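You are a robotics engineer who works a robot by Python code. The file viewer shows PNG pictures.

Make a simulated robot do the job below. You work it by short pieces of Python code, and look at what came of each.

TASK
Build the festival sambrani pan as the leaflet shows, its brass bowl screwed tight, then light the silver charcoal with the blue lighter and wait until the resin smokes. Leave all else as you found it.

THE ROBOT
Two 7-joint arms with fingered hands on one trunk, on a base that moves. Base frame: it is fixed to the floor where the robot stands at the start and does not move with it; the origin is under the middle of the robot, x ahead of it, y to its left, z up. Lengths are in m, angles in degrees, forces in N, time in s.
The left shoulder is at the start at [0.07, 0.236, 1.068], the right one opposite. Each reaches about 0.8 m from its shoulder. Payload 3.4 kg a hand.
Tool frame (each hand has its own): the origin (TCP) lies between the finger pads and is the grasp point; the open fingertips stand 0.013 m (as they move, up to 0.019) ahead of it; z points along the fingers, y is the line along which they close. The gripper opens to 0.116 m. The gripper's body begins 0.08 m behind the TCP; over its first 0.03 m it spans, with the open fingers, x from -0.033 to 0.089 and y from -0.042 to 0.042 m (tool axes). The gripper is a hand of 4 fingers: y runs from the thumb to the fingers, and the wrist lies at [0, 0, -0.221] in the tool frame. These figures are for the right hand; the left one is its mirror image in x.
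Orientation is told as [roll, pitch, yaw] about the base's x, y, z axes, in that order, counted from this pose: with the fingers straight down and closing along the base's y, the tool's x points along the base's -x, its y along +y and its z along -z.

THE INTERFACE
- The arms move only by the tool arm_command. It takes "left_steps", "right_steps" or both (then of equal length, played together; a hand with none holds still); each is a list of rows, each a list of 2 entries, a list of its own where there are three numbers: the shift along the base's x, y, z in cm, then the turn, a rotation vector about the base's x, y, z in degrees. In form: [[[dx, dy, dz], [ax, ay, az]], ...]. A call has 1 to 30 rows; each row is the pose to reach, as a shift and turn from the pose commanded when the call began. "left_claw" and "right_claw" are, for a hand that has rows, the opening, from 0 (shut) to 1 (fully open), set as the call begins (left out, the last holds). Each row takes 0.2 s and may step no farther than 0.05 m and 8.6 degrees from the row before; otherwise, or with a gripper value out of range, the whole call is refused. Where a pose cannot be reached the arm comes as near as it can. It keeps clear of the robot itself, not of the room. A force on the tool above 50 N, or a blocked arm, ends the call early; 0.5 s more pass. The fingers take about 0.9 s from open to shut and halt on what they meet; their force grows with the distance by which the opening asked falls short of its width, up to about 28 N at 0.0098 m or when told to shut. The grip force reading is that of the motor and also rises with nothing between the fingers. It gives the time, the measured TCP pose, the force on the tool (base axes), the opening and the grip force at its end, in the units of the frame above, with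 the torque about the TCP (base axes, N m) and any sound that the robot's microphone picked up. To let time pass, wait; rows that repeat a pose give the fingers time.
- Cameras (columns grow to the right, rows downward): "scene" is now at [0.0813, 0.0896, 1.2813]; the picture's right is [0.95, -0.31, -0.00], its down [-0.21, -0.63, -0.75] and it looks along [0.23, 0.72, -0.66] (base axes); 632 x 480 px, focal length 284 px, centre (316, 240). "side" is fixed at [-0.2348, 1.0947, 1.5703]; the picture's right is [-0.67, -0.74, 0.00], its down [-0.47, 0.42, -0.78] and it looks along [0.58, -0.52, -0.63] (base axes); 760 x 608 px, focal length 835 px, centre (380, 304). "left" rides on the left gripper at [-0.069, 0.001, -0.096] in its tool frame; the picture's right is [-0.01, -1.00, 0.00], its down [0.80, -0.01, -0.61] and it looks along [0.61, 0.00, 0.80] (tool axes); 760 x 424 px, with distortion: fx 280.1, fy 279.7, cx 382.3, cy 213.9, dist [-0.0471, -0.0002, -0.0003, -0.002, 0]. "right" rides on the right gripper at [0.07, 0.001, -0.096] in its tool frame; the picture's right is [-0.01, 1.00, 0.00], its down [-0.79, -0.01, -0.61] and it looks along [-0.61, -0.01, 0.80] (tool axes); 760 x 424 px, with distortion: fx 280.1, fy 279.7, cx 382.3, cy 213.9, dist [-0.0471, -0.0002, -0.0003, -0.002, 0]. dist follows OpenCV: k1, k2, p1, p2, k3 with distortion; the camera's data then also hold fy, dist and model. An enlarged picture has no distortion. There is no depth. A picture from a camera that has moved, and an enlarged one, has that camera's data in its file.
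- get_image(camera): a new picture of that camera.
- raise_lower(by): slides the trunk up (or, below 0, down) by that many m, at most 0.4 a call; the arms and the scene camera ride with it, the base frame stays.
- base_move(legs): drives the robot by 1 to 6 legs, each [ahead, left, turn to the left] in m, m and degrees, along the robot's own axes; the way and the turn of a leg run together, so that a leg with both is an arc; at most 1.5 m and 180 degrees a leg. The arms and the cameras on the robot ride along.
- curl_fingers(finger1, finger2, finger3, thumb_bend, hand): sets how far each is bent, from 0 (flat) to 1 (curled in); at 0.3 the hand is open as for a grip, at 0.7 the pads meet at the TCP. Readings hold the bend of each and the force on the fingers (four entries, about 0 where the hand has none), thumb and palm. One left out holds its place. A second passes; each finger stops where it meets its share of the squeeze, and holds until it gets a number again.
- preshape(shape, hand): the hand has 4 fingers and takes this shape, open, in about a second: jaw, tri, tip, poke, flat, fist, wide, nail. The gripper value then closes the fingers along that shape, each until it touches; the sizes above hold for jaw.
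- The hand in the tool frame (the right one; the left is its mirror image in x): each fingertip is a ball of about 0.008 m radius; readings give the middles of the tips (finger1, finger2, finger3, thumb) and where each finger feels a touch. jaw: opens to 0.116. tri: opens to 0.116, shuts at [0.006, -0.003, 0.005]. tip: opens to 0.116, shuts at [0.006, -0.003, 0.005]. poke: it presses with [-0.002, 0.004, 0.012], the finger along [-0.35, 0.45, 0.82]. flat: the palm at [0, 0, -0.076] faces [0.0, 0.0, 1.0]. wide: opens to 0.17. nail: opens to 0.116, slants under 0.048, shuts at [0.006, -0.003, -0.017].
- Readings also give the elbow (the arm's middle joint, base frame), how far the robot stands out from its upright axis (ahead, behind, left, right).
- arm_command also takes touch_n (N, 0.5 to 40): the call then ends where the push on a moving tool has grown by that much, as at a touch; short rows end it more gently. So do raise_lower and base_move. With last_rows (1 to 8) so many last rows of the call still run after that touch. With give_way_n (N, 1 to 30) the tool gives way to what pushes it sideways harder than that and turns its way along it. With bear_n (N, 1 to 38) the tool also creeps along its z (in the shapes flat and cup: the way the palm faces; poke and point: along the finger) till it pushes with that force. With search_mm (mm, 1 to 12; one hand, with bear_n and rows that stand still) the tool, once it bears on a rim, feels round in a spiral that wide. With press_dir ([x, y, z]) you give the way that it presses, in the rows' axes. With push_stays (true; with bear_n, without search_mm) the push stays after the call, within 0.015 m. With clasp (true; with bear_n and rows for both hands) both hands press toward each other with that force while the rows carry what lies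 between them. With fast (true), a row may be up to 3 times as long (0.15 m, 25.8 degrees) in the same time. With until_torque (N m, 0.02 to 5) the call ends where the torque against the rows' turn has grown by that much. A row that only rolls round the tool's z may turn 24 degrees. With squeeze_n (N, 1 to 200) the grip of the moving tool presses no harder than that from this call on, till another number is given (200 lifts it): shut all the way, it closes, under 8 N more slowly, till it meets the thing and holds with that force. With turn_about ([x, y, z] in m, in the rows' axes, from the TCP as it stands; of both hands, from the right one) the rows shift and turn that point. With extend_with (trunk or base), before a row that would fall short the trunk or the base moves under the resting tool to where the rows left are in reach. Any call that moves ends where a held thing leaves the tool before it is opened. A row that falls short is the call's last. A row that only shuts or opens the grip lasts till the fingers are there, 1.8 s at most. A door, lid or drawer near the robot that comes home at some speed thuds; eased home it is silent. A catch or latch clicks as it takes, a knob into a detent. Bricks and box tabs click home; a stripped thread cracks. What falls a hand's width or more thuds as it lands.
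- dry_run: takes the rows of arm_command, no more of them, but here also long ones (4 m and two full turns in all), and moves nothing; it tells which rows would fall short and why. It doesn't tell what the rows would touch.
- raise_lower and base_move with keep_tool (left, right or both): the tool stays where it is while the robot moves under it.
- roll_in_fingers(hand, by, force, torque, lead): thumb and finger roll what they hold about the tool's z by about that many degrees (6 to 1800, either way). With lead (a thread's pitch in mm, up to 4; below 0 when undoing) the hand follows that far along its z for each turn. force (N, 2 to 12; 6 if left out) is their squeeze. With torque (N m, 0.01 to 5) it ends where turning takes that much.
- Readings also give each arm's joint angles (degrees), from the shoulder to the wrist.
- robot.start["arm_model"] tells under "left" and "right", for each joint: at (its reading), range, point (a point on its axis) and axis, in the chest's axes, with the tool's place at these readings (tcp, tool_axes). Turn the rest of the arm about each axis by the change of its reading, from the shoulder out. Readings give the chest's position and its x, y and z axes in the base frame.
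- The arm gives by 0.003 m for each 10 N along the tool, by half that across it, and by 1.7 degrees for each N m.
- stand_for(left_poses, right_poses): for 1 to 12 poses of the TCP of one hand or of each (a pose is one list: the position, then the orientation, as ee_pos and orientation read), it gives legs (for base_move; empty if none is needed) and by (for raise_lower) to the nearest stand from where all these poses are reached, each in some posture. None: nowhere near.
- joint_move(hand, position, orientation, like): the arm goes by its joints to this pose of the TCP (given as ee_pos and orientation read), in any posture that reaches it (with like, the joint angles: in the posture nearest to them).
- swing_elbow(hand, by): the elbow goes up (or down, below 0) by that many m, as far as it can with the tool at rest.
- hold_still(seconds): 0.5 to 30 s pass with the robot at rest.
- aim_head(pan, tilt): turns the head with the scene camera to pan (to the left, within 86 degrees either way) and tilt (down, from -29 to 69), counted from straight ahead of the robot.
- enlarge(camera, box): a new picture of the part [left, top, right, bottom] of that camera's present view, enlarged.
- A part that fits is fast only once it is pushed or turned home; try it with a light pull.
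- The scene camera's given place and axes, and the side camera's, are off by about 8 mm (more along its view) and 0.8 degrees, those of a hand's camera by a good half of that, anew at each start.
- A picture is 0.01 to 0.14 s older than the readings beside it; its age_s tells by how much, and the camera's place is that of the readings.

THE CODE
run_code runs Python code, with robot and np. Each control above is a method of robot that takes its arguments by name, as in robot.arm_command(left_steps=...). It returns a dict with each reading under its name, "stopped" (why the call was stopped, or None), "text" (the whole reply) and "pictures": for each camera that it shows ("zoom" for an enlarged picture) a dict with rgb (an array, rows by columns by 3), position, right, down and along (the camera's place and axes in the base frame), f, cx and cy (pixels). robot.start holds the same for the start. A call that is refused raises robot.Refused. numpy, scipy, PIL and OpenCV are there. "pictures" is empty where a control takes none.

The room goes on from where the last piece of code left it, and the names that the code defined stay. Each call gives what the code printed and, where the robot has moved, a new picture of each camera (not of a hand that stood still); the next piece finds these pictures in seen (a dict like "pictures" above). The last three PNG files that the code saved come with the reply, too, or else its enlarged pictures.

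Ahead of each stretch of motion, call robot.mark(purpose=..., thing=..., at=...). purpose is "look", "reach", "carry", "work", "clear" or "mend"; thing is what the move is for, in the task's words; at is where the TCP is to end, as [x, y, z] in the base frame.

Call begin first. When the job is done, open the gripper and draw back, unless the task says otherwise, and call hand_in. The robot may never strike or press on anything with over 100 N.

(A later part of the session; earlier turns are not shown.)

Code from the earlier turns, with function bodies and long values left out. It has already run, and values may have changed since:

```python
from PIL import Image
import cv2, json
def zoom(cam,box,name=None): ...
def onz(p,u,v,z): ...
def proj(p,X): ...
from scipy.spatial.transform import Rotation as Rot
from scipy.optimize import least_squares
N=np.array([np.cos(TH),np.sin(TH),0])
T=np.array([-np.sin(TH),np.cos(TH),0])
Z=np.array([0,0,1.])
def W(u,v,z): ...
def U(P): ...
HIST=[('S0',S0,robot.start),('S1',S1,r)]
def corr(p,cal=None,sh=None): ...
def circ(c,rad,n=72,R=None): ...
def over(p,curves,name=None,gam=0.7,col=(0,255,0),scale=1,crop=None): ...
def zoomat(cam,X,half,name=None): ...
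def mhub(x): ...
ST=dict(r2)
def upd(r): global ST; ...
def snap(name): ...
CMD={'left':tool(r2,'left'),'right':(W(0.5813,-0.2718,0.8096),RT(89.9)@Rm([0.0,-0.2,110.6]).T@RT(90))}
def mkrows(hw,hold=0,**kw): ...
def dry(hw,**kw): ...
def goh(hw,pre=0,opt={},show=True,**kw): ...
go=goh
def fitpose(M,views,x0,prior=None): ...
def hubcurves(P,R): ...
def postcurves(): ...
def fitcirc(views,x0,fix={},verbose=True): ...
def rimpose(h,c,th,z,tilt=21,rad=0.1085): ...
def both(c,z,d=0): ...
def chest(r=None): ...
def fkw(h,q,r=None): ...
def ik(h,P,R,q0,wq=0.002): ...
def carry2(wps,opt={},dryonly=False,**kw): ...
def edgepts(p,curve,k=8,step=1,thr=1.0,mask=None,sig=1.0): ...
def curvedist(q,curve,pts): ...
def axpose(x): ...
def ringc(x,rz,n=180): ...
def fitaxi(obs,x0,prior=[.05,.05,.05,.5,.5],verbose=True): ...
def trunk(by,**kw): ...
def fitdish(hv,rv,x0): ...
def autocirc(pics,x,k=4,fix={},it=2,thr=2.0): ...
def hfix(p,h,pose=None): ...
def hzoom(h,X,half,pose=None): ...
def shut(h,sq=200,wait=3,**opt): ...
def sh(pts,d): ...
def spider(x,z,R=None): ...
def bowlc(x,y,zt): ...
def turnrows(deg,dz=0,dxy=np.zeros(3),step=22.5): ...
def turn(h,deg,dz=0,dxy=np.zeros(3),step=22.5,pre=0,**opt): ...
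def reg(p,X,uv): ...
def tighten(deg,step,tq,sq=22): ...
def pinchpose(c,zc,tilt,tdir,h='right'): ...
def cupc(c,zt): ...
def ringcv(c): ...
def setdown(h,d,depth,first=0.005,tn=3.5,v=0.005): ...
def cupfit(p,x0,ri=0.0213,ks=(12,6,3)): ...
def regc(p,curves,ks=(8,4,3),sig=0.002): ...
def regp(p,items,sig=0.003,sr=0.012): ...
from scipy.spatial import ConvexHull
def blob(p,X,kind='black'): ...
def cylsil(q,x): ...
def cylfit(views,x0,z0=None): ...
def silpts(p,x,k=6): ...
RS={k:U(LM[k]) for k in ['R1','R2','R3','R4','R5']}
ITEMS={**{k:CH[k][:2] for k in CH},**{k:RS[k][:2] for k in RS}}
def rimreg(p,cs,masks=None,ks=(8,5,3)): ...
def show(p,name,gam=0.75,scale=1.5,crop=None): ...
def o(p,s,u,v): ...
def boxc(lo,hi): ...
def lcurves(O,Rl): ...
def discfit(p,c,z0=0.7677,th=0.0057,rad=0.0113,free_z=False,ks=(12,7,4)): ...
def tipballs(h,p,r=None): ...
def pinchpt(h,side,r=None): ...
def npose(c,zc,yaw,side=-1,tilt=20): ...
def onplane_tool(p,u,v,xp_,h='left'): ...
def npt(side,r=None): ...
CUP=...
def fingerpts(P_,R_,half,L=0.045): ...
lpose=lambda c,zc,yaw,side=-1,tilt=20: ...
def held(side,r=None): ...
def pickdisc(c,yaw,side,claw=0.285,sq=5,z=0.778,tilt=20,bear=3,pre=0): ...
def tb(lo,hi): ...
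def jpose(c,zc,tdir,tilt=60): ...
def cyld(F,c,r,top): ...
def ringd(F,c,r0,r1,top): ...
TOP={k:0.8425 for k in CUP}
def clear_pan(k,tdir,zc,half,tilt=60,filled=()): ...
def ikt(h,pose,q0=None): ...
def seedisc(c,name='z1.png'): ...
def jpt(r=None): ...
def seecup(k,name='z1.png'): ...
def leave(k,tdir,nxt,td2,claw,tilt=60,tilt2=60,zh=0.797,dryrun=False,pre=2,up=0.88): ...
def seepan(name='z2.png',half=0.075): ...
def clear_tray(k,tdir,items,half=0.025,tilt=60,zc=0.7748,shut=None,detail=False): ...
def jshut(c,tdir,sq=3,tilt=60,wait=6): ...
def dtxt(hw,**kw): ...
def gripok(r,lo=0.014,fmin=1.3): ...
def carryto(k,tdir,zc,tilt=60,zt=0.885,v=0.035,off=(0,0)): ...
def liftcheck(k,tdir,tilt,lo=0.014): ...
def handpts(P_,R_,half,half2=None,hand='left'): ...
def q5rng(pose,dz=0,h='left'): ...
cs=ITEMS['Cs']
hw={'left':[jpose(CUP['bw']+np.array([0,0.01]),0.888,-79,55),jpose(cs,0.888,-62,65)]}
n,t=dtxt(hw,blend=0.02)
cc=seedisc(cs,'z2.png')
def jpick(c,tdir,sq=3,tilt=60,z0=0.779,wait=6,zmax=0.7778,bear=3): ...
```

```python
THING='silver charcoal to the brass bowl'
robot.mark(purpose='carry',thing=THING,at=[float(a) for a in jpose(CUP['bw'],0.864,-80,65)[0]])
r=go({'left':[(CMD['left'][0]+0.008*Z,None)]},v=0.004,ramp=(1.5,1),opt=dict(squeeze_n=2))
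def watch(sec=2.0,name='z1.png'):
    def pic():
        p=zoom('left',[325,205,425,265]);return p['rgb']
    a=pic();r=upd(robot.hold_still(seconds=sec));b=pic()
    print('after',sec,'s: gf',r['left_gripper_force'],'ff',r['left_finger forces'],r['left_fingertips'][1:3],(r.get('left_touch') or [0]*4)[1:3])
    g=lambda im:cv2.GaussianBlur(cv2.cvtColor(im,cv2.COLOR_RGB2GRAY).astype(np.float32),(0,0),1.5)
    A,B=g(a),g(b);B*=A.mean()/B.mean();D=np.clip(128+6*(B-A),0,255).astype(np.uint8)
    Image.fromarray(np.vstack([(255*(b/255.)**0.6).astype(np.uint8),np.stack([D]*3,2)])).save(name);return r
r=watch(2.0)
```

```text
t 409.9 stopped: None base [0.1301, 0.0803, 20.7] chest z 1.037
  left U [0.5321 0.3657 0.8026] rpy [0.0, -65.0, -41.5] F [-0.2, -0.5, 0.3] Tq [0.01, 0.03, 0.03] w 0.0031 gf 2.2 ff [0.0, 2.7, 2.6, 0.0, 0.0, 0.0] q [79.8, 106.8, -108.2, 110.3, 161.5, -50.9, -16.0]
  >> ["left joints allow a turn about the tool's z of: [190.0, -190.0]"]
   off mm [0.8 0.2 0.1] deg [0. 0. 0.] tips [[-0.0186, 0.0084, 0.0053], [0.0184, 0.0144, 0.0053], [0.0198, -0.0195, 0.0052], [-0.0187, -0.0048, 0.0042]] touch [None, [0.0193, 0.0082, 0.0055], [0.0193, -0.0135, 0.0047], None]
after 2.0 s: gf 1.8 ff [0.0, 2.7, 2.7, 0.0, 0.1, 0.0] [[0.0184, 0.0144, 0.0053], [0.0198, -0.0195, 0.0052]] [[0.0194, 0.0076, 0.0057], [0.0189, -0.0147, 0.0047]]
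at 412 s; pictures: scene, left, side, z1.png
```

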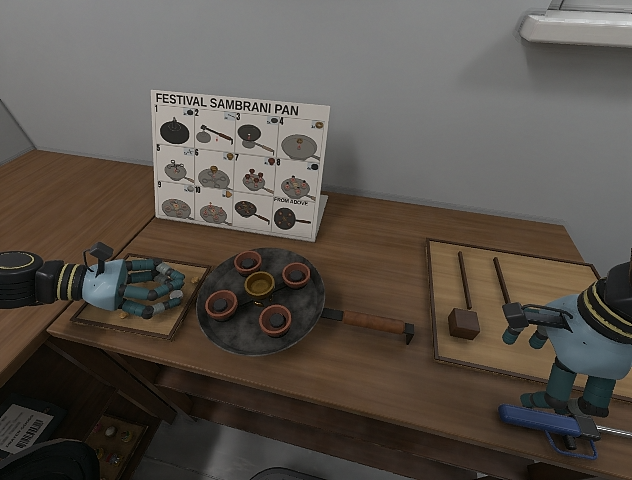

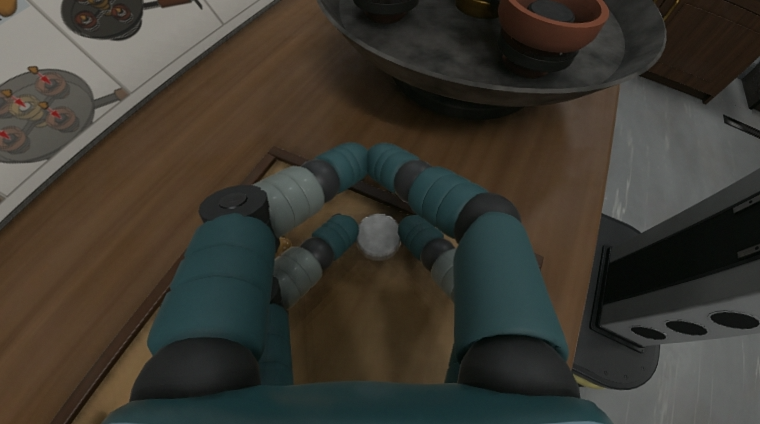

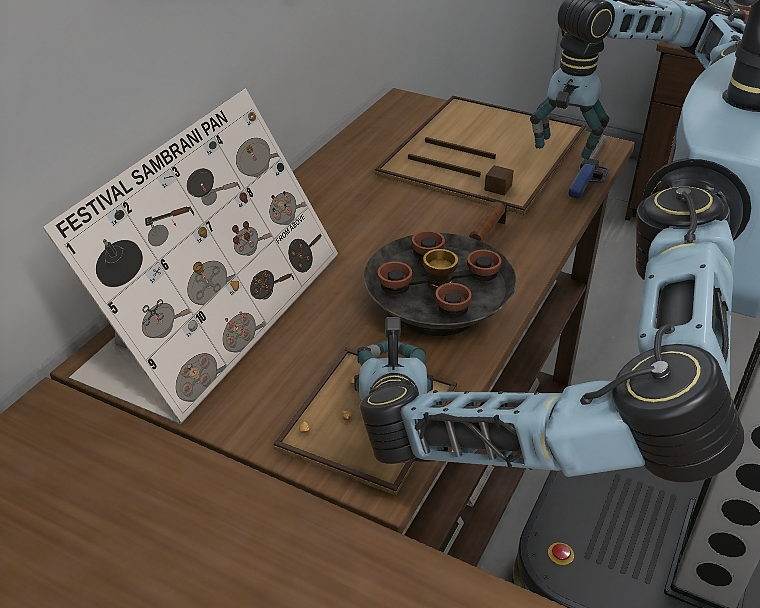

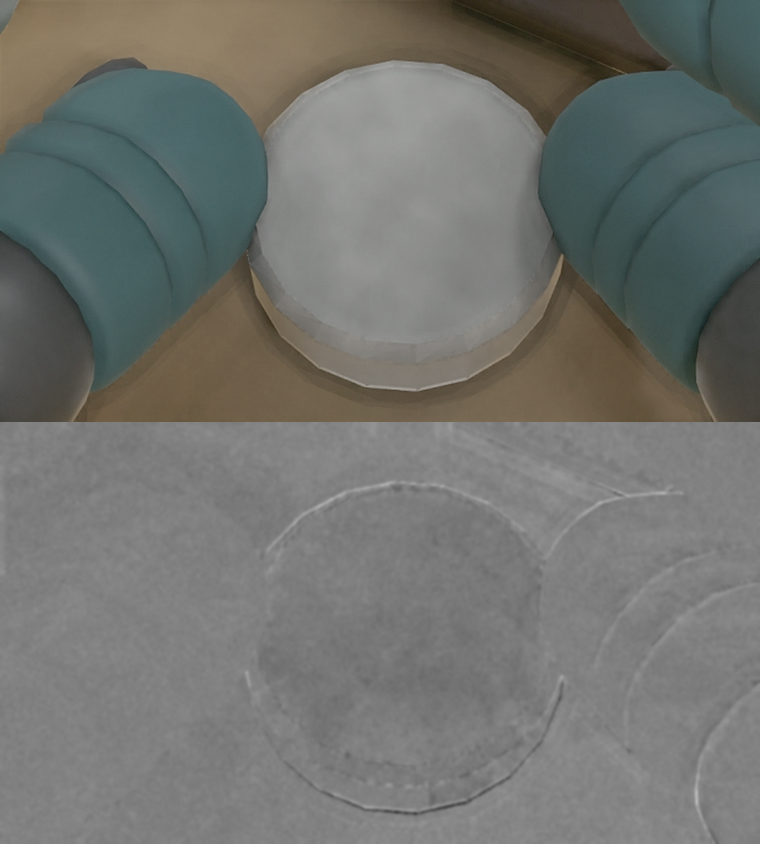

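```python
def yoff(tdir):
    t=ST['left_fingertips'];m=(t[1][1]+t[2][1])/2;return -m*np.array([np.cos(np.radians(tdir+90)),np.sin(np.radians(tdir+90))])
r=carryto('bw',-80,0.866,tilt=65,zt=0.885,off=yoff(-80),v=0.03)
```

```text
t 414.9 stopped: None base [0.1301, 0.0803, 20.7] chest z 1.0377
  left U [0.5424 0.189  0.8853] rpy [0.0, -64.8, -59.2] F [-0.6, -0.3, 0.0] Tq [-0.01, 0.02, 0.01] w 0.0024 gf 2.2 ff [0.0, 2.7, 2.6, 0.0, 0.0, 0.1] q [76.2, 90.1, -87.6, 125.6, 146.7, -44.3, 12.9]
  >> ["left joints allow a turn about the tool's z of: [180.0, -160.0]"]
   off mm [-0.7 -0.7  0.2] deg [0.2 0.  0.3] tips [[-0.0186, 0.0084, 0.0053], [0.0184, 0.0144, 0.0053], [0.0198, -0.0195, 0.0052], [-0.0187, -0.0048, 0.0042]] touch [None, [0.0193, 0.0077, 0.0061], [0.0197, -0.014, 0.0046], None]
at 415 s; pictures: scene, left, side
```

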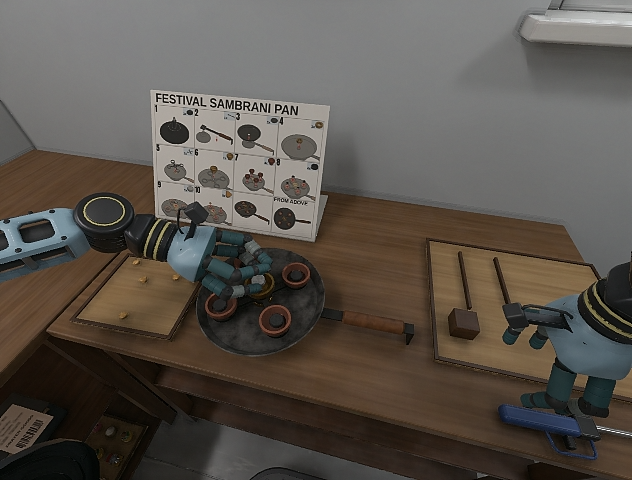

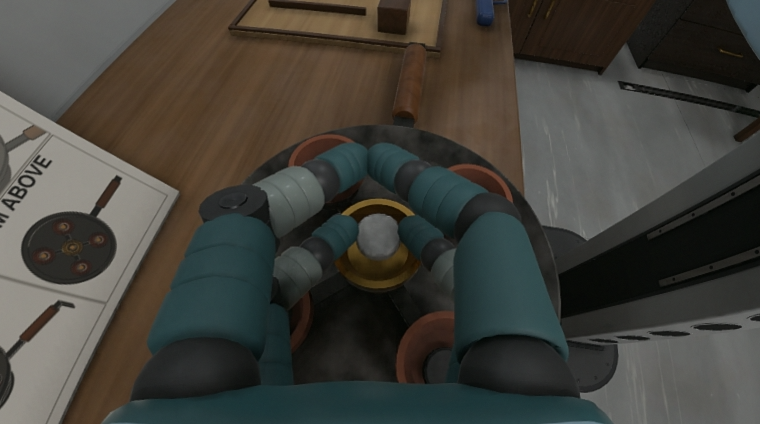

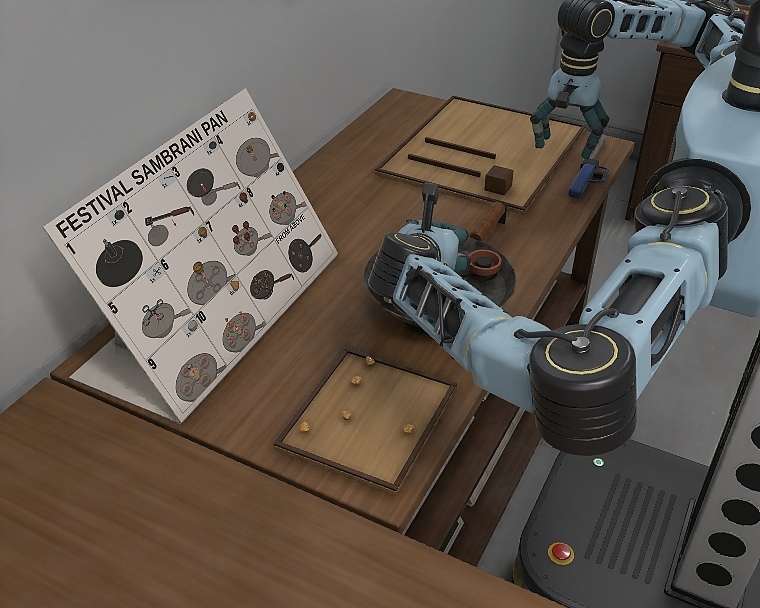

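```python
snap('S79')
LV={k:[] for k in RS};rows=[]
for k in RS:
    X=W(*RS[k]);row=[]
    for cam in ('side','scene'):
        p=zoomat(cam,X,0.016 if cam=='side' else 0.03);LV[k].append(p)
    for nm,cur,st in HIST:
        if nm in ('S56','S58','S59','S61','S62','S63','S64','S68','S69','S73','S75','S76') and 'left' in cur and cur['left']['shot']==nm+'left':
            p=cur['left'];uv=proj(corr(p),X)[0];d=(X-p['position'])@p['along']
            if d>0.03 and 25<uv[0]<735 and 25<uv[1]<370:
                px=p['rgb'][int(uv[1])-3:int(uv[1])+4,int(uv[0])-3:int(uv[0])+4].reshape(-1,3).mean(0)
                if px[0]>px[1]+8 and px[0]>70: LV[k].append(p)
    for p in LV[k][:8]:
        q=corr(p);uv=proj(q,X)[0];s=q['f']/((X-q['position'])@q['along']);h=0.014*s
        M=np.array([[75/h,0,75-uv[0]*75/h],[0,75/h,75-uv[1]*75/h]]);im=cv2.warpAffine((255*(p['rgb']/255.)**0.7).astype(np.uint8),M,(150,150),flags=cv2.INTER_CUBIC)
        dv=U(q['position']-X);cv2.putText(im,'%s az%d el%d'%(k,np.degrees(np.arctan2(dv[1],dv[0])),np.degrees(np.arcsin(dv[2]/np.linalg.norm(dv)))),(2,12),0,0.4,(255,255,255),1);row.append(im)
    rows.append(np.hstack(row+[np.zeros((150,150,3),np.uint8)]*(8-len(row))))
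Image.fromarray(np.vstack(rows)).save('z1.png')
```

```text
at 415 s; pictures: z1.png
```

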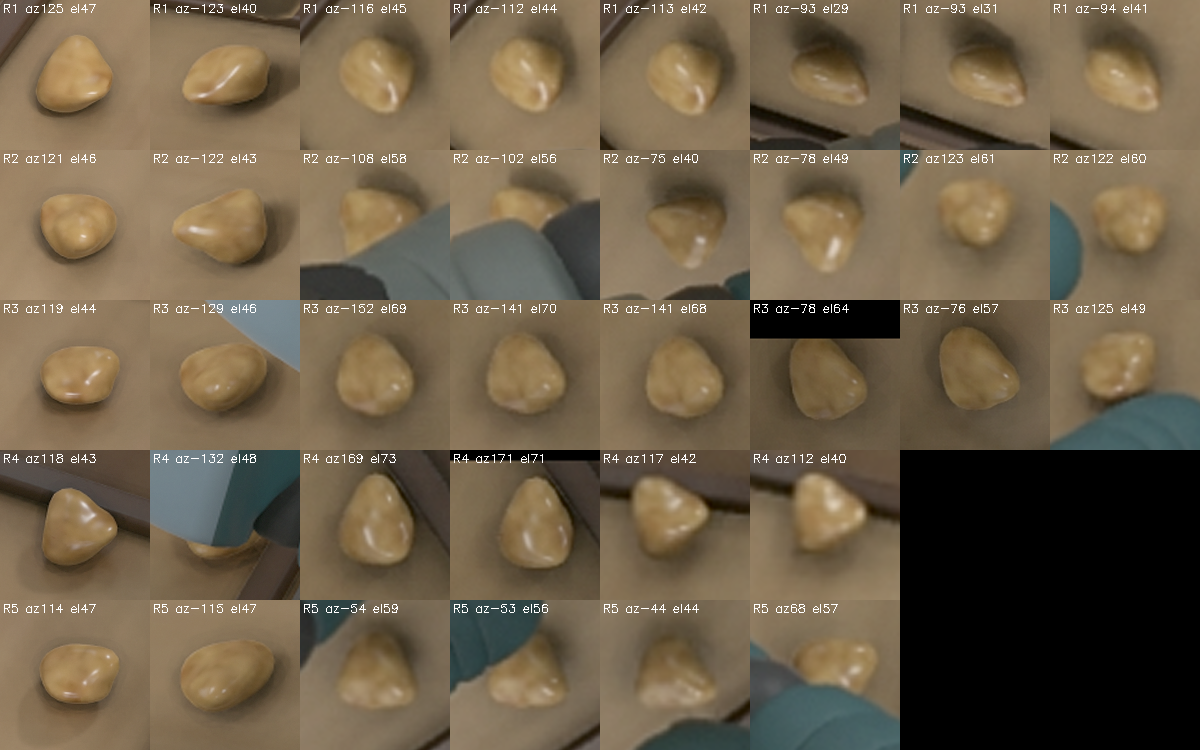

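```python
USE={'R1':[0,1,2,3,5,7],'R2':[0,1,4,5,6],'R3':[0,1,2,4,6],'R4':[0,2,3,4,5],'R5':[0,1,2,4]}
SIL={};rows=[]
for k in RS:
    X=W(*RS[k]);row=[];SIL[k]=[]
    for i in USE[k]:
        p=LV[k][i];q=corr(p);uv=proj(q,X)[0];s=q['f']/((X-q['position'])@q['along']);h=0.014*s
        M=np.array([[75/h,0,75-uv[0]*75/h],[0,75/h,75-uv[1]*75/h]]);im=cv2.warpAffine((255*(p['rgb']/255.)**0.7).astype(np.uint8),M,(150,150),flags=cv2.INTER_CUBIC,borderMode=cv2.BORDER_REPLICATE)
        f=cv2.GaussianBlur(im.astype(np.float32),(0,0),1.0);ft=f[...,0]-0.8*f[...,2]
        c0=np.array([75.,75.])
        for it in range(2):
            A=np.linspace(0,2*np.pi,72,endpoint=False);rr=np.arange(20,60,0.5)
            XX=(c0[0]+np.cos(A)[:,None]*rr).astype(np.float32);YY=(c0[1]+np.sin(A)[:,None]*rr).astype(np.float32)
            G=np.gradient(cv2.remap(ft,XX,YY,cv2.INTER_LINEAR),axis=1);G=-np.sqrt(np.maximum(-G,0));G=np.vstack([G,G,G])
            C=G[0].copy();B=[];pen=0.012*(np.arange(len(rr))[:,None]-np.arange(len(rr)))**2
            for g in G[1:]:
                m=C[None,:]+pen;B.append(m.argmin(1));C=m.min(1)+g
            j=C.argmin();path=[j]
            for b in B[::-1]: j=b[j];path.append(j)
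            rad=rr[np.array(path[::-1][72:144])];pts=c0+np.c_[np.cos(A),np.sin(A)]*rad[:,None];c0=pts.mean(0)
        hull=pts[ConvexHull(pts).vertices];cv2.polylines(im,[np.round(hull*16).astype(np.int32)],True,(0,255,0),1,cv2.LINE_AA,4);row.append(im)
        px=(hull-M[:,2])/M[0,0];rays=np.array([onz(q,*a,0.70)-q['position'] for a in px]);rays/=np.linalg.norm(rays,axis=1)[:,None]
        SIL[k].append((q['position'],rays,i<2))
    rows.append(np.hstack(row+[np.zeros((150,150,3),np.uint8)]*(6-len(row))))
Image.fromarray(np.vstack(rows)).save('z1.png')
```

```text
at 415 s; pictures: z1.png
```

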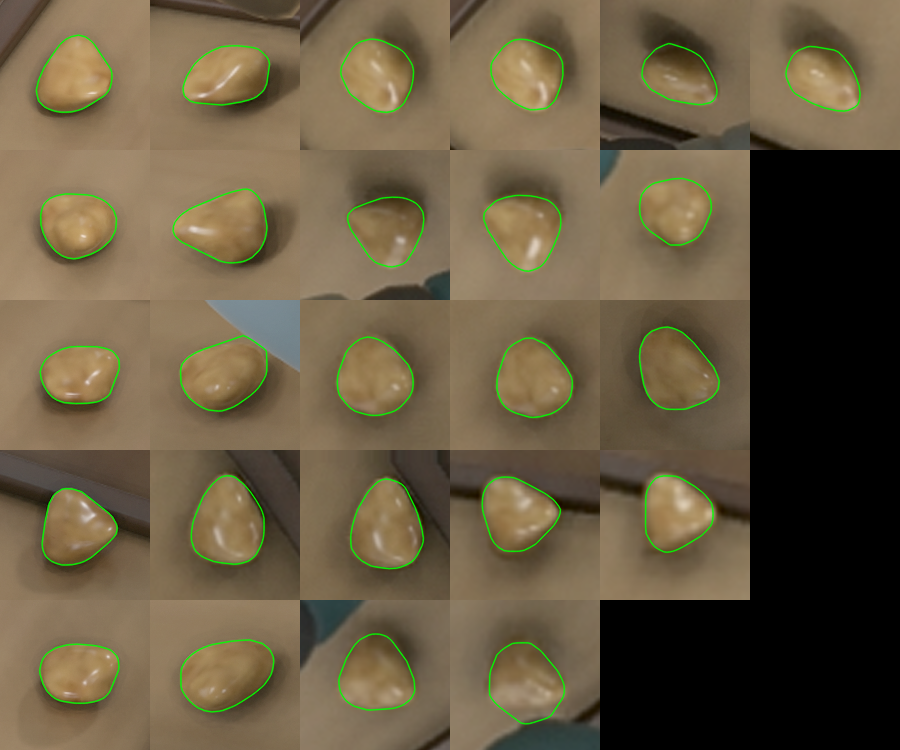

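```python
UB=np.array([N,T,Z])
def monos(n,deg=5):
    x,y,z=n.T;return np.stack([x**a*y**b*z**(d-a-b) for d in (deg-1,deg) for a in range(d+1) for b in range(d+1-a)],1)
def fib(m):
    i=np.arange(m)+.5;z=1-2*i/m;a=np.pi*(1+5**.5)*i;return np.c_[np.sqrt(1-z*z)*np.cos(a),np.sqrt(1-z*z)*np.sin(a),z]
FS=fib(400);MF=monos(FS);M2=monos(FS,2);PRJ=MF-M2@np.linalg.lstsq(M2,MF,rcond=None)[0]
PL={}
for k in RS:
    PL[k]=[]
    for j,(cam,rays,fixed) in enumerate(SIL[k]):
        if (k,j) in (('R3',1),('R5',3)): continue
        m=rays.mean(0);m/=np.linalg.norm(m);e1=np.cross(m,Z);e1/=np.linalg.norm(e1);e2=np.cross(m,e1);xy=np.c_[rays@e1,rays@e2]/(rays@m)[:,None]
        A=np.linspace(0,2*np.pi,36,endpoint=False);D=np.c_[np.cos(A),np.sin(A)];s=(xy@D.T).max(0)
        n=D[:,:1]*e1+D[:,1:]*e2-s[:,None]*m;n/=np.linalg.norm(n,axis=1)[:,None]
        PL[k].append((n@UB.T,(n@(cam-W(RS[k][0],RS[k][1],0.7725)))*1e3,D,fixed))
def solve(yaws_,keys,ret=False):
    nv=sum(len(PL[k]) for k in keys);nc=MF.shape[1];nk=len(keys);rows=[];rhs=[];iv=0;ncol=nc+2*nk+2*nv
    for ik_,k in enumerate(keys):
        Rk=Rot.from_euler('z',yaws_[k],degrees=True).as_matrix()
        for n,b,D,fixed in PL[k]:
            A=np.zeros((len(n)+2,ncol));A[:-2,:nc]=monos(n@Rk);A[:-2,nc+2*ik_:nc+2*ik_+2]=n[:,:2];c0=nc+2*nk+2*iv;A[:-2,c0:c0+2]=D;A[-2:,c0:c0+2]=np.eye(2)*(0.8 if fixed else 0.2);iv+=1
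            rows.append(A);rhs.append(np.r_[b,0,0])
    A=np.zeros((len(PRJ)+2,ncol));A[:-2,:nc]=PRJ*0.05;A[-2:,:nc]=FS[:,:2].T@MF/400*30;rows.append(A);rhs.append(np.zeros(len(A)))
    A=np.vstack(rows);b=np.concatenate(rhs);x=np.linalg.solve(A.T@A+1e-6*np.eye(ncol),A.T@b);e=((A@x-b)**2).sum()
    return (x,e,len(b)-402) if ret else e
best=[]
rng=np.random.default_rng(0)
for trial in range(4):
    Y={'R1':0.};keys=['R1']
    for k in rng.permutation(['R2','R3','R4','R5']):
        k=str(k);keys.append(k);g=np.arange(0,360,10.);Y[k]=g[np.argmin([solve({**Y,k:a},keys) for a in g])]
    for it in range(3):
        for k in keys[1:]:
            g=np.arange(0,360,10.) if it==0 else Y[k]+np.arange(-8,9,2.);Y[k]=g[np.argmin([solve({**Y,k:a},keys) for a in g])]
    x,e,n=solve(Y,list(RS),True);best.append((e,Y));print({k:Y[k] for k in RS},round((e/n)**.5,3))
LYAW=min(best,key=lambda a:a[0])[1];x,e,n=solve(LYAW,list(RS),True);HC=x[:MF.shape[1]]
LPOS={k:RS[k][:2]+x[MF.shape[1]+2*i:MF.shape[1]+2*i+2]*1e-3 for i,k in enumerate(RS)};print(LPOS)
hh=MF@HC;print('top',monos(np.array([[0,0,1.]]))@HC,'bottom',monos(np.array([[0,0,-1.]]))@HC)
A=np.radians(np.arange(0,180,15));n_=np.c_[np.cos(A),np.sin(A),0*A];print('width',np.round(monos(n_)@HC+monos(-n_)@HC,1))
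```

```text
{'R1': 0.0, 'R2': np.float64(188.0), 'R3': np.float64(282.0), 'R4': np.float64(22.0), 'R5': np.float64(278.0)} 0.189
{'R1': 0.0, 'R2': np.float64(188.0), 'R3': np.float64(282.0), 'R4': np.float64(22.0), 'R5': np.float64(278.0)} 0.189
{'R1': 0.0, 'R2': np.float64(188.0), 'R3': np.float64(282.0), 'R4': np.float64(22.0), 'R5': np.float64(278.0)} 0.189
{'R1': 0.0, 'R2': np.float64(186.0), 'R3': np.float64(280.0), 'R4': np.float64(20.0), 'R5': np.float64(276.0)} 0.189
{'R1': array([0.5858, 0.5028]), 'R2': array([0.5481, 0.4586]), 'R3': array([0.569 , 0.3955]), 'R4': array([0.5708, 0.3544]), 'R5': array([0.4674, 0.4422])}
top [4.2228] bottom [5.9066]
width [13.6 13.6 13.8 14.2 14.5 14.6 14.6 14.5 14.5 14.3 14.1 13.8]
at 415 s; pictures: none, as the robot has not moved
```

```python
from scipy.spatial import HalfspaceIntersection
FD=fib(3000);HD=monos(FD)@HC
VV=HalfspaceIntersection(np.c_[FD,-HD],np.zeros(3)).intersections;HB=-VV[:,2].min();print('z range',VV[:,2].min(),VV[:,2].max())
from scipy.optimize import brentq
def pinchq(phi,s,zb=7.7,rb=6.7):
    d=np.array([np.cos(np.radians(phi)),np.sin(np.radians(phi)),0]);e=np.array([-d[1],d[0],0]);out=[]
    for sg in (1,-1):
        c=lambda t:sg*t*d+s*e+np.array([0,0,zb-HB]);f=lambda t:(FD@c(t)-HD).max()-rb
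        try: t=brentq(f,0,30)
        except ValueError: return 90,0,0,0
        w=FD@c(t)-HD;w=np.exp((w-w.max())/0.03);n=w@FD;n/=np.linalg.norm(n);out.append((c(t)-rb*n,n,t))
    L=out[0][0]-out[1][0];L/=np.linalg.norm(L)
    return max(np.degrees(np.arccos(out[0][1]@L)),np.degrees(np.arccos(-out[1][1]@L))),np.degrees(np.arcsin(out[0][1][2])),np.degrees(np.arcsin(out[1][1][2])),out[0][2]+out[1][2]
PQ={}
for phi in range(0,180,10):
    res=[(pinchq(phi,s),s) for s in np.arange(-4,4.1,1)];b=min(res,key=lambda a:a[0][0]);PQ[phi]=b
    print(phi,[int(a[0][0]) for a in res],'best s',b[1],np.round(b[0],1))
import matplotlib;matplotlib.use('Agg');import matplotlib.pyplot as plt
fig,ax=plt.subplots(1,3,figsize=(12,4))
for z in (-5,-3.5,-2,-0.5,1,2.5,3.5):
    A=np.linspace(0,2*np.pi,90);pts=[]
    for a in A:
        d=np.array([np.cos(a),np.sin(a),0]);den=FD@d;ok=den>1e-6;pts.append(d*((HD-FD[:,2]*z)[ok]/den[ok]).min())
    pts=np.array(pts);ax[0].plot(pts[:,0],pts[:,1],label='%.1f'%(z+HB))
ax[0].legend(fontsize=7);ax[1].plot(VV[:,0],VV[:,2]+HB,'.',ms=1);ax[2].plot(VV[:,1],VV[:,2]+HB,'.',ms=1)
for a in ax: a.set_aspect('equal');a.grid()
fig.savefig('z1.png')
```

```text
z range -5.915157366998294 4.232731708137458
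0 [33, 29, 25, 20, 14, 15, 18, 20, 22] best s 0.0 [15.  12.4 12.1 26.5]
10 [30, 26, 23, 19, 16, 16, 18, 20, 23] best s 1.0 [16.2 15.  13.2 26.3]
20 [25, 22, 19, 17, 17, 18, 19, 21, 24] best s -1.0 [17.1 15.1 14.3 25.8]
30 [26, 24, 23, 21, 21, 21, 22, 24, 27] best s 0.0 [21.3 17.8 14.2 26.1]
40 [33, 30, 28, 26, 25, 25, 25, 28, 31] best s 1.0 [25.1 21.1 13.9 26.4]
50 [37, 35, 32, 30, 28, 28, 29, 31, 34] best s 1.0 [28.5 23.5 13.  26.6]
60 [40, 37, 34, 32, 31, 30, 31, 32, 34] best s 1.0 [30.9 25.  11.6 26.8]
70 [41, 38, 35, 33, 32, 31, 31, 31, 32] best s 2.0 [31.1 23.6 10.6 26.6]
80 [40, 37, 34, 32, 30, 29, 28, 28, 29] best s 3.0 [28.8 20.   9.4 26.1]
90 [39, 35, 33, 30, 28, 26, 25, 25, 25] best s 3.0 [25.5 17.4  7.  26.2]
100 [36, 33, 30, 27, 25, 24, 22, 22, 25] best s 3.0 [22.3 15.   4.5 26.4]
110 [31, 29, 27, 25, 23, 21, 20, 20, 26] best s 2.0 [20.4 13.9  0.9 27.2]
120 [32, 26, 23, 22, 20, 19, 18, 19, 24] best s 2.0 [18.4 12.  -1.3 27.4]
130 [32, 27, 22, 18, 17, 17, 16, 16, 20] best s 3.0 [16.1  9.8 -2.1 27.3]
140 [30, 26, 21, 17, 14, 13, 13, 15, 17] best s 1.0 [13.7  9.6  0.8 27.5]
150 [27, 23, 20, 16, 12, 10, 12, 16, 22] best s 1.0 [10.5  8.4  4.2 27.3]
160 [25, 21, 18, 15, 13, 10, 16, 23, 30] best s 1.0 [10.3  8.4  7.1 27.1]
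170 [25, 20, 18, 16, 13, 16, 22, 29, 34] best s 0.0 [13.8  9.4 10.5 26.8]
Traceback (most recent call last):
  File "code201", line 18, in <module>
    import matplotlib;matplotlib.use('Agg');import matplotlib.pyplot as plt
    ^^^^^^^^^^^^^^^^^
ModuleNotFoundError: No module named 'matplotlib'
at 415 s; pictures: none, as the robot has not moved
```

```python
def lumpgrasp(k,tdir,s=None,pos=None):
    phi=(tdir+90-LYAW[k]);S=np.arange(-3,3.1,0.5);qs=[pinchq(phi,a) for a in S]
    if s is None: s=S[np.argmin([q[0] for q in qs])]
    d=np.array([np.cos(np.radians(tdir+180)),np.sin(np.radians(tdir+180))])
    print(k,'tdir',tdir,'s(back)',s,'needs',np.round(pinchq(phi,s),1),'by s',[int(q[0]) for q in qs[::2]]);return (LPOS[k] if pos is None else pos)+d*s*1e-3
for k,t in (('R4',-88),('R4',-80),('R2',-100),('R3',-27),('R5',-17),('R1',20),('R1',-75)): lumpgrasp(k,t)
ITEMS={k:LPOS[k] for k in RS}
def leave(tdir,nxt,td2,claw,tilt=65,tilt2=65,zh=0.797,pre=2,up=0.88):
    P_,R_=CMD['left'];c=U(P_+R_@np.array([0.019,0,0.0045]))[:2];nxt=np.array(nxt[:2])
    w=[jpose(c,up,tdir,tilt),jpose(c+(nxt-c)*0.5,up+0.003,(tdir+td2)/2,(tilt+tilt2)/2),jpose(c+(nxt-c)*0.95,0.852,td2,tilt2),jpose(nxt,zh,td2,tilt2)]
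    n,t=dtxt({'left':w+[jpose(nxt,0.773,td2,tilt2)]},blend=0.018)
    if not t.startswith('every row'): print('NOT MOVED',t);return ST
    robot.mark(purpose='reach',thing=THING,at=[float(a) for a in jpose(nxt,0.776,td2,tilt2)[0]])
    return go({'left':w},pre=pre,opt=dict(left_claw=claw),blend=0.018)
for t in (-105,-110,-115,-120,-125): print(t,[np.round(1e3*np.array(clear_pan('nr',t,0.851,0.019,tl)),1) for tl in (58,65)])
print(clear_tray('R4',-88,ITEMS,half=0.019,tilt=63,zc=0.7745,detail=True))
THING='first resin lump'
r=leave(-80,LPOS['R4']+np.array([0,0.002]),-88,0.27,tilt2=63,up=0.885)
```

```text
R4 tdir -88 s(back) -1.0 needs [10.3  7.1  8.4 27.1] by s [23, 16, 10, 13, 15, 18, 21]
R4 tdir -80 s(back) -0.5 needs [12.5  9.6  9.4 26.9] by s [28, 21, 14, 13, 15, 18, 20]
R2 tdir -100 s(back) 1.0 needs [11.   8.6  7.7 27.1] by s [21, 18, 15, 13, 11, 17, 25]
R3 tdir -27 s(back) 1.0 needs [13.3  9.4  1.1 27.5] by s [25, 21, 17, 14, 13, 13, 15]
R5 tdir -17 s(back) 1.0 needs [ 9.7  8.2  5.7 27.2] by s [22, 19, 16, 12, 9, 13, 19]
R1 tdir 20 s(back) 2.5 needs [19.9 13.5  1.4 27. ] by s [29, 27, 25, 23, 21, 20, 20]
R1 tdir -75 s(back) 0.0 needs [15.8 15.  14.1 26.1] by s [24, 21, 18, 15, 16, 18, 21]
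-105 [array([0.2, 4.9]), array([0.8, 0.8])]
-110 [array([0.2, 6.2]), array([0.8, 1.8])]
-115 [array([0.2, 8.6]), array([0.8, 4.4])]
-120 [array([ 0.2, 11.3]), array([0.8, 6. ])]
-125 [array([ 0.2, 13.7]), array([0.8, 8.7])]
{'rim': np.float64(-0.4)}
t 418.0 stopped: None base [0.1301, 0.0803, 20.7] chest z 1.0378
  left U [0.5706 0.3512 0.8157] rpy [-0.3, -63.0, -67.1] F [0.3, -0.1, 0.3] Tq [0.03, -0.01, -0.05] w 0.0313 gf 0.0 ff [0.0, 0.0, 0.0, 0.0, 0.1, 0.0] q [68.1, 83.7, -87.3, 86.6, 154.3, -77.1, -15.1]
  >> ["left joints allow a turn about the tool's z of: [150.0, -190.0]"]
   off mm [-0.4 -0.6 -0.3] deg [-0.   0.1  0.2] tips [[-0.0187, 0.0245, 0.0038], [0.0187, 0.0241, 0.0052], [0.0185, -0.0252, 0.004], [-0.0186, -0.0239, 0.0052]] touch None
at 418 s; pictures: scene, left, side
```

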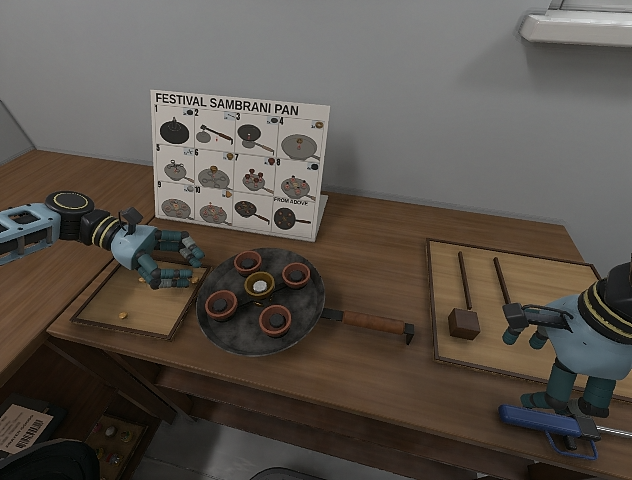

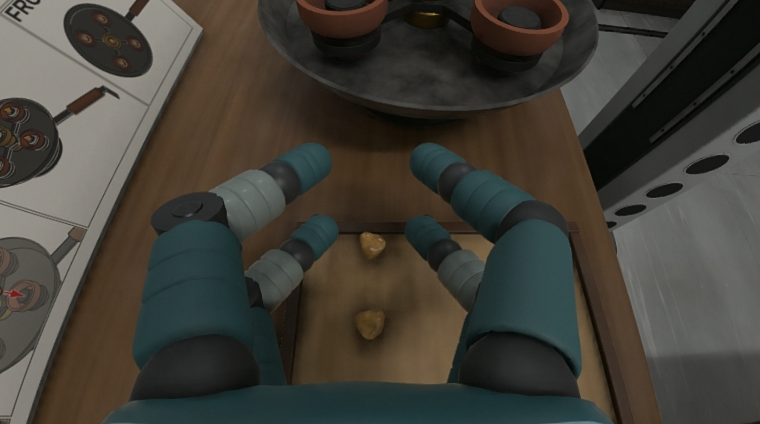

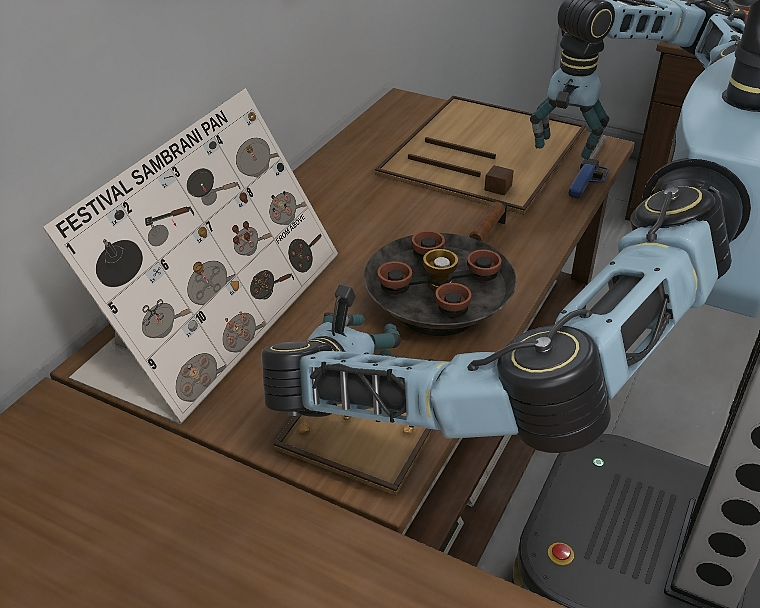

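```python
snap('S80');ps=seepan(half=0.1)
LP=VV[::6]*1e-3
def lumpsil(q,c,yaw,zc=0.7725):
    pts=W(c[0],c[1],zc)+(LP@Rot.from_euler('z',yaw,degrees=True).as_matrix().T)@UB;uv=proj(q,pts);return uv[ConvexHull(uv).vertices]
def seelump(k,c=None,name='z1.png',extra=[]):
    c=LPOS[k] if c is None else c;X=W(c[0],c[1],0.7725);pz=hzoom('left',X,0.025);q=corr(pz)
    s=q['f']/((X-q['position'])@q['along'])*1e-3;c0=proj(q,X)[0]
    f=cv2.GaussianBlur((255*(pz['rgb']/255.)**0.7).astype(np.float32),(0,0),1.5);ft=f[...,0]-0.8*f[...,2]
    for it in range(2):
        A=np.linspace(0,2*np.pi,72,endpoint=False);rr=np.linspace(3*s,12*s,90)
        G=np.gradient(cv2.remap(ft,(c0[0]+np.cos(A)[:,None]*rr).astype(np.float32),(c0[1]+np.sin(A)[:,None]*rr).astype(np.float32),cv2.INTER_LINEAR),axis=1);G=-np.sqrt(np.maximum(-G,0));G=np.vstack([G,G,G])
        C=G[0].copy();B=[];pen=0.012*(np.arange(90)[:,None]-np.arange(90))**2
        for g in G[1:]: m=C[None,:]+pen;B.append(m.argmin(1));C=m.min(1)+g
        j=C.argmin();path=[j]
        for b in B[::-1]: j=b[j];path.append(j)
        pts=c0+np.c_[np.cos(A),np.sin(A)]*rr[np.array(path[::-1][72:144])][:,None];c0=pts.mean(0)
    def f(x):
        hh=ConvexHull(lumpsil(q,x[:2]*1e-3,x[2]));return np.append((pts@hh.equations[:,:2].T+hh.equations[:,2]).max(1)/s*3,(x[2]-LYAW[k])/20)
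    sol=least_squares(f,[c[0]*1e3,c[1]*1e3,LYAW[k]],loss='soft_l1',diff_step=[1e-4,1e-4,1e-2]);x=sol.x;print('lump',k,np.round(x,1),'expected',c,LYAW[k],'rms mm',round(np.sqrt(np.mean(sol.fun**2))/3,2))
    im=over(pz,tipballs('left',pz)+extra,gam=0.6);cv2.polylines(im,[np.round(lumpsil(q,x[:2]*1e-3,x[2])*16).astype(np.int32)],True,(255,0,0),1,cv2.LINE_AA,4);Image.fromarray(im).resize((1140,636),Image.BICUBIC).save(name)
    return x[:2]*1e-3,pz
c4,pz=seelump('R4')
g=lumpgrasp('R4',-88,s=0.5,pos=c4);Pg,Rg=jpose(g,0.7745,-88,63)
nails=[(Pg+Rg@np.array([0.0229,sy*y,0.0143]))[None] for sy in (-1,1) for y in (0.0205,0.014)]
c4,pz=seelump('R4',extra=nails+[circ(W(*g,0.7745)+sy*0.019*Rg[:,1],0.008) for sy in (-1,1)]);print([U(n[0]) for n in nails])
```

```text
lump R4 [572.  353.3  21.3] expected [0.5708 0.3544] 22.0 rms mm 0.25
R4 tdir -88 s(back) 0.5 needs [14.6  8.8  8.2 26.9] by s [23, 16, 10, 13, 15, 18, 21]
lump R4 [571.9 353.3  21.4] expected [0.5708 0.3544] 22.0 rms mm 0.25
[array([0.5517, 0.3462, 0.7666]), array([0.5582, 0.3464, 0.7666]), array([0.5927, 0.3476, 0.7666]), array([0.5862, 0.3474, 0.7666])]
at 418 s; pictures: z2.png, z1.png
```

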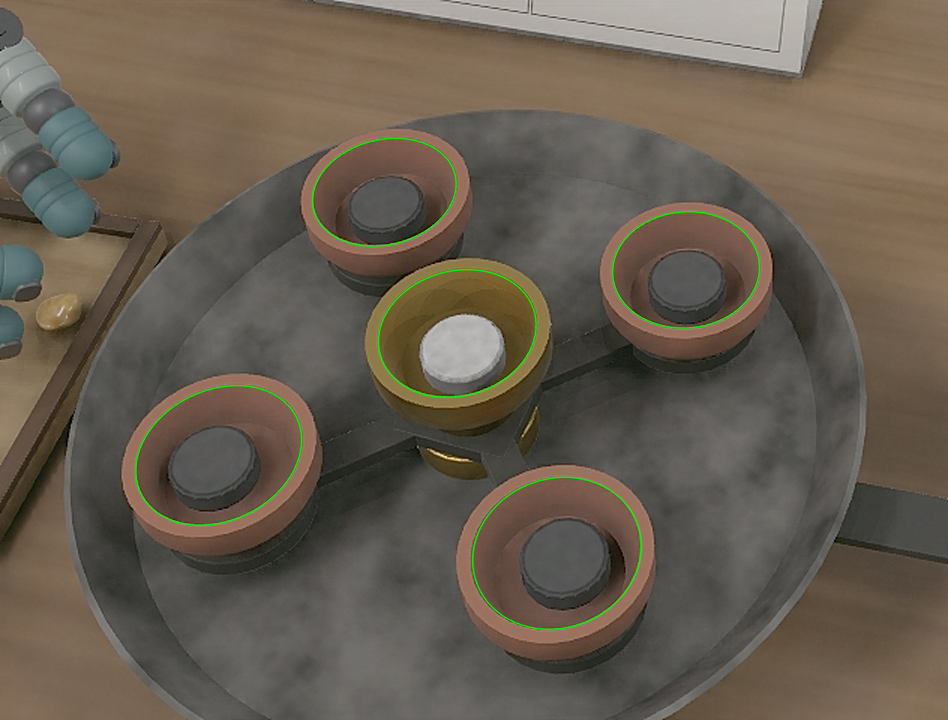

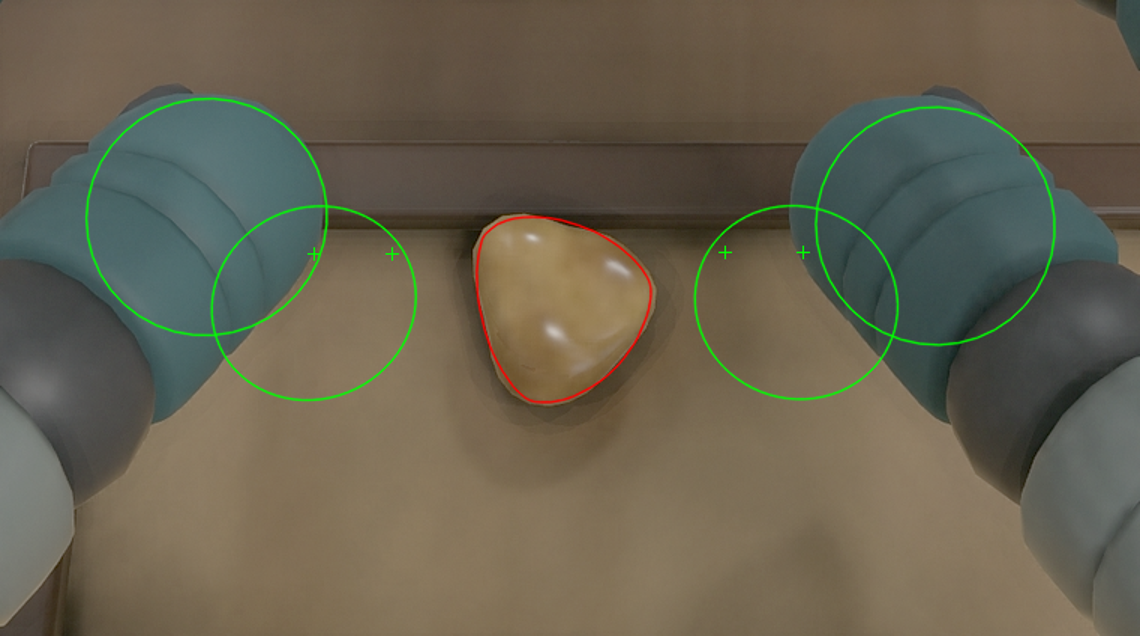

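```python
def jpick(c,tdir,sq=2.5,tilt=63,z0=0.7775,wait=6,zmax=0.7772,bear=2,claw=None):
    r=go({'left':[jpose(c,z0,tdir,tilt)]},v=0.01,show=False,opt={} if claw is None else dict(left_claw=claw))
    r=upd(robot.arm_command(left_steps=[[[0,0,0],[0,0,0]]]*5,bear_n=bear,press_dir=[0,0,-1]));z1=jpt()[2];print('press at',jpt(),r['left_ft_force'],r['left_finger forces'],r.get('left_touch'))
    CMD['left']=jpose(c,z1,tdir,tilt)
    if z1>zmax: return r
    r=shut('left',sq,wait=wait,bear_n=bear,press_dir=[0,0,-1]);print(jpt());CMD['left']=jpose(c,(z1+jpt()[2])/2,tdir,tilt);return r
def gripok(r,lo=0.0115,fmin=1.0):
    t=r['left_fingertips'];tc=r.get('left_touch') or [None]*4;ff=r['left_finger forces']
    ok=r['left_gripper_force']>1.2 and min(ff[1],ff[2])>fmin and (t[1][1]-t[2][1])/2>lo and tc[1] is not None and tc[2] is not None and (tc[1][0]+tc[2][0])/2<0.0222
    print('grip ok',ok,ff[1:3],round((t[1][1]-t[2][1])/2,4),tc[1:3]);return ok
def testlift(k,tdir,tilt,sec=1.5):
    robot.mark(purpose='carry',thing=THING,at=[float(a) for a in jpose(CUP[k],TOP[k]+0.009,tdir,tilt)[0]])
    go({'left':[(CMD['left'][0]+0.008*Z,None)]},v=0.004,ramp=(1.5,1),opt=dict(squeeze_n=2),show=False);gripok(ST);return watch(sec)
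g=lumpgrasp('R4',-88,s=0.0,pos=c4)
r=jpick(g,-88,claw=0.19)
THING='first resin lump onto a charcoal'
if gripok(r): r=testlift('nr',-120,60)
```

```text
R4 tdir -88 s(back) 0.0 needs [13.2  8.3  8.2 27. ] by s [23, 16, 10, 13, 15, 18, 21]
press at [0.571  0.3541 0.7765] [-0.3, 1.7, 2.6] [0.1, 0.4, 2.8, 0.0, 0.1, 0.0] [None, [0.0234, 0.0222, 0.0142], [0.0197, -0.0217, 0.0146], None]
t 423.0 stopped: None base [0.1302, 0.0802, 20.7] chest z 1.0378
  left U [0.5715 0.3488 0.7957] rpy [-0.2, -62.9, -67.1] F [0.6, 0.0, 3.0] Tq [-0.02, -0.01, 0.01] w 0.0 gf 2.5 ff [0.1, 4.4, 3.4, 0.1, 0.0, 0.0] q [65.9, 82.0, -88.0, 85.1, 154.7, -75.6, -17.6]
  >> ["left joints allow a turn about the tool's z of: [150.0, -190.0]"]
   tips [[-0.0186, 0.0077, 0.0055], [0.019, 0.0121, 0.005], [0.0196, -0.0126, 0.0053], [-0.0192, -0.0051, 0.0055]] touch [None, [0.0212, 0.0079, 0.0087], [0.0213, -0.007, 0.0056], None]
[0.5713 0.3535 0.7767]
grip ok True [4.4, 3.4] 0.0123 [[0.0212, 0.0079, 0.0087], [0.0213, -0.007, 0.0056]]
grip ok True [2.8, 2.6] 0.0129 [[0.0201, 0.007, 0.0069], [0.0206, -0.0059, 0.0052]]
after 1.5 s: gf 1.5 ff [0.0, 2.7, 2.5, 0.1, 0.0, 0.0] [[0.0187, 0.0133, 0.0054], [0.0196, -0.0126, 0.0053]] [[0.0193, 0.007, 0.0067], [0.0212, -0.006, 0.0059]]
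at 426 s; pictures: scene, left, side, z1.png
```

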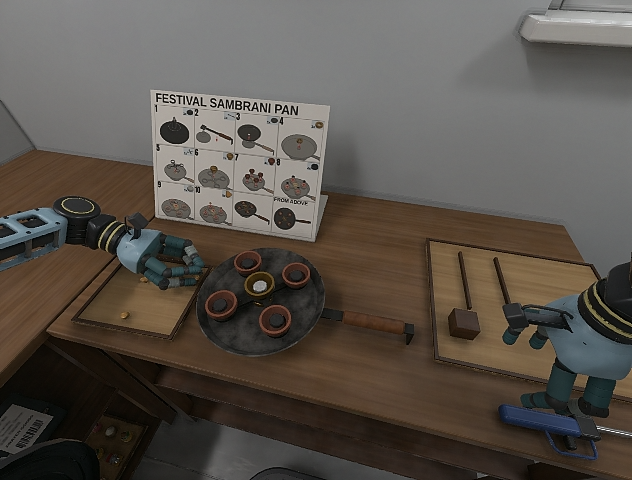

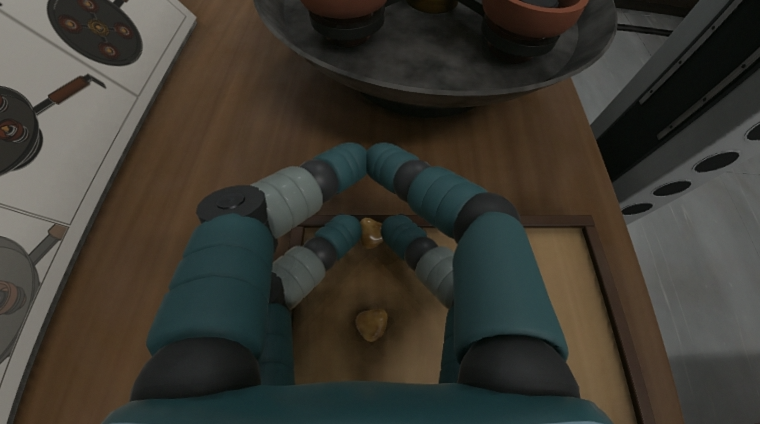

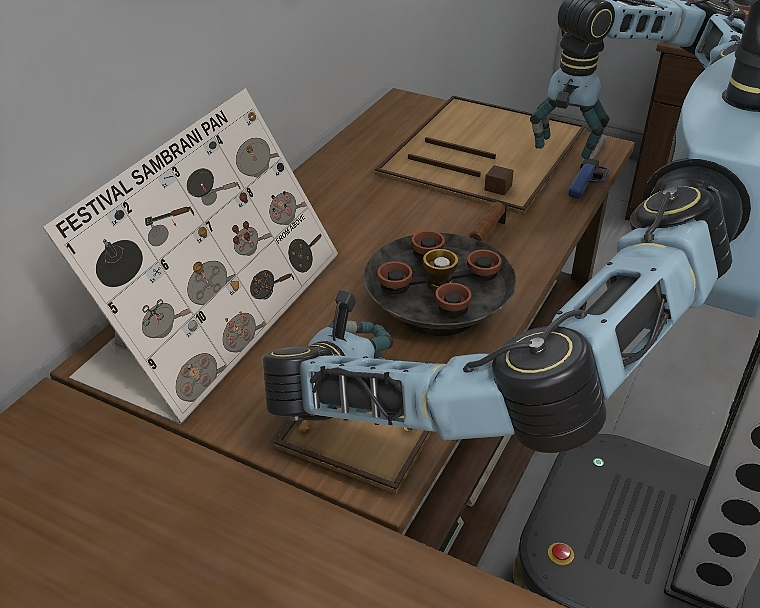

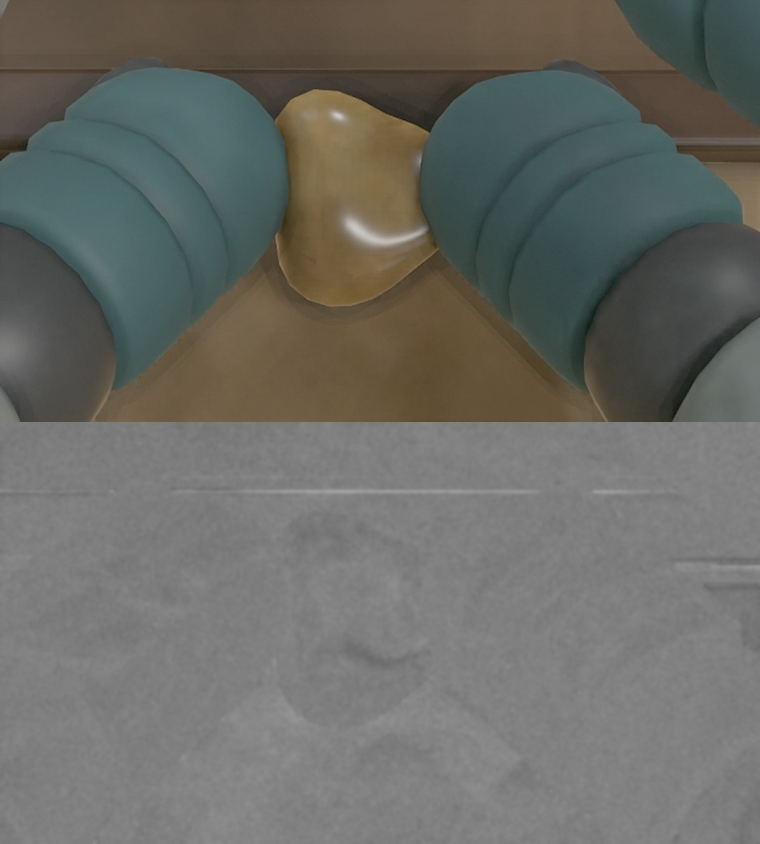

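```python
snap('S81');COAL={};cv_=[]
pS=zoomat('side',W(0.54,0.19,0.84),0.085);pC=zoomat('scene',W(0.54,0.19,0.84),0.085)
for k in CUP:
    z0=TOP[k]-0.0113;x=np.array([*CUP[k],z0,z0+0.0059,0.0114]);out=[]
    for p in (pS,pC):
        y,e=discfit(p,CUP[k],z0=z0,ks=(14,7,4));out.append(y[:2])
    COAL[k]=np.mean(out,0);print(k,np.round((np.array(out)-CUP[k])*1e3,1))
    cv_+=[circ(W(*COAL[k],z0+0.0068),0.0104),circ(W(*CUP[k],TOP[k]),0.0213)]
over(pS,cv_,'z1.png',gam=0.6,scale=1.4);over(pC,cv_,'z2.png',gam=0.6,scale=1.6)
```

```text
fl [[-1.1 -0.5]
 [-0.9  0.3]]
nl [[-0.2  2.1]
 [ 0.   3.4]]
fr [[-0.4 -1. ]
 [-0.3 -0.2]]
nr [[ 1.3 -2.4]
 [ 1.4 -1. ]]
bw [[-1.5 -3. ]
 [-1.3 -0.9]]
at 426 s; pictures: z1.png, z2.png
```

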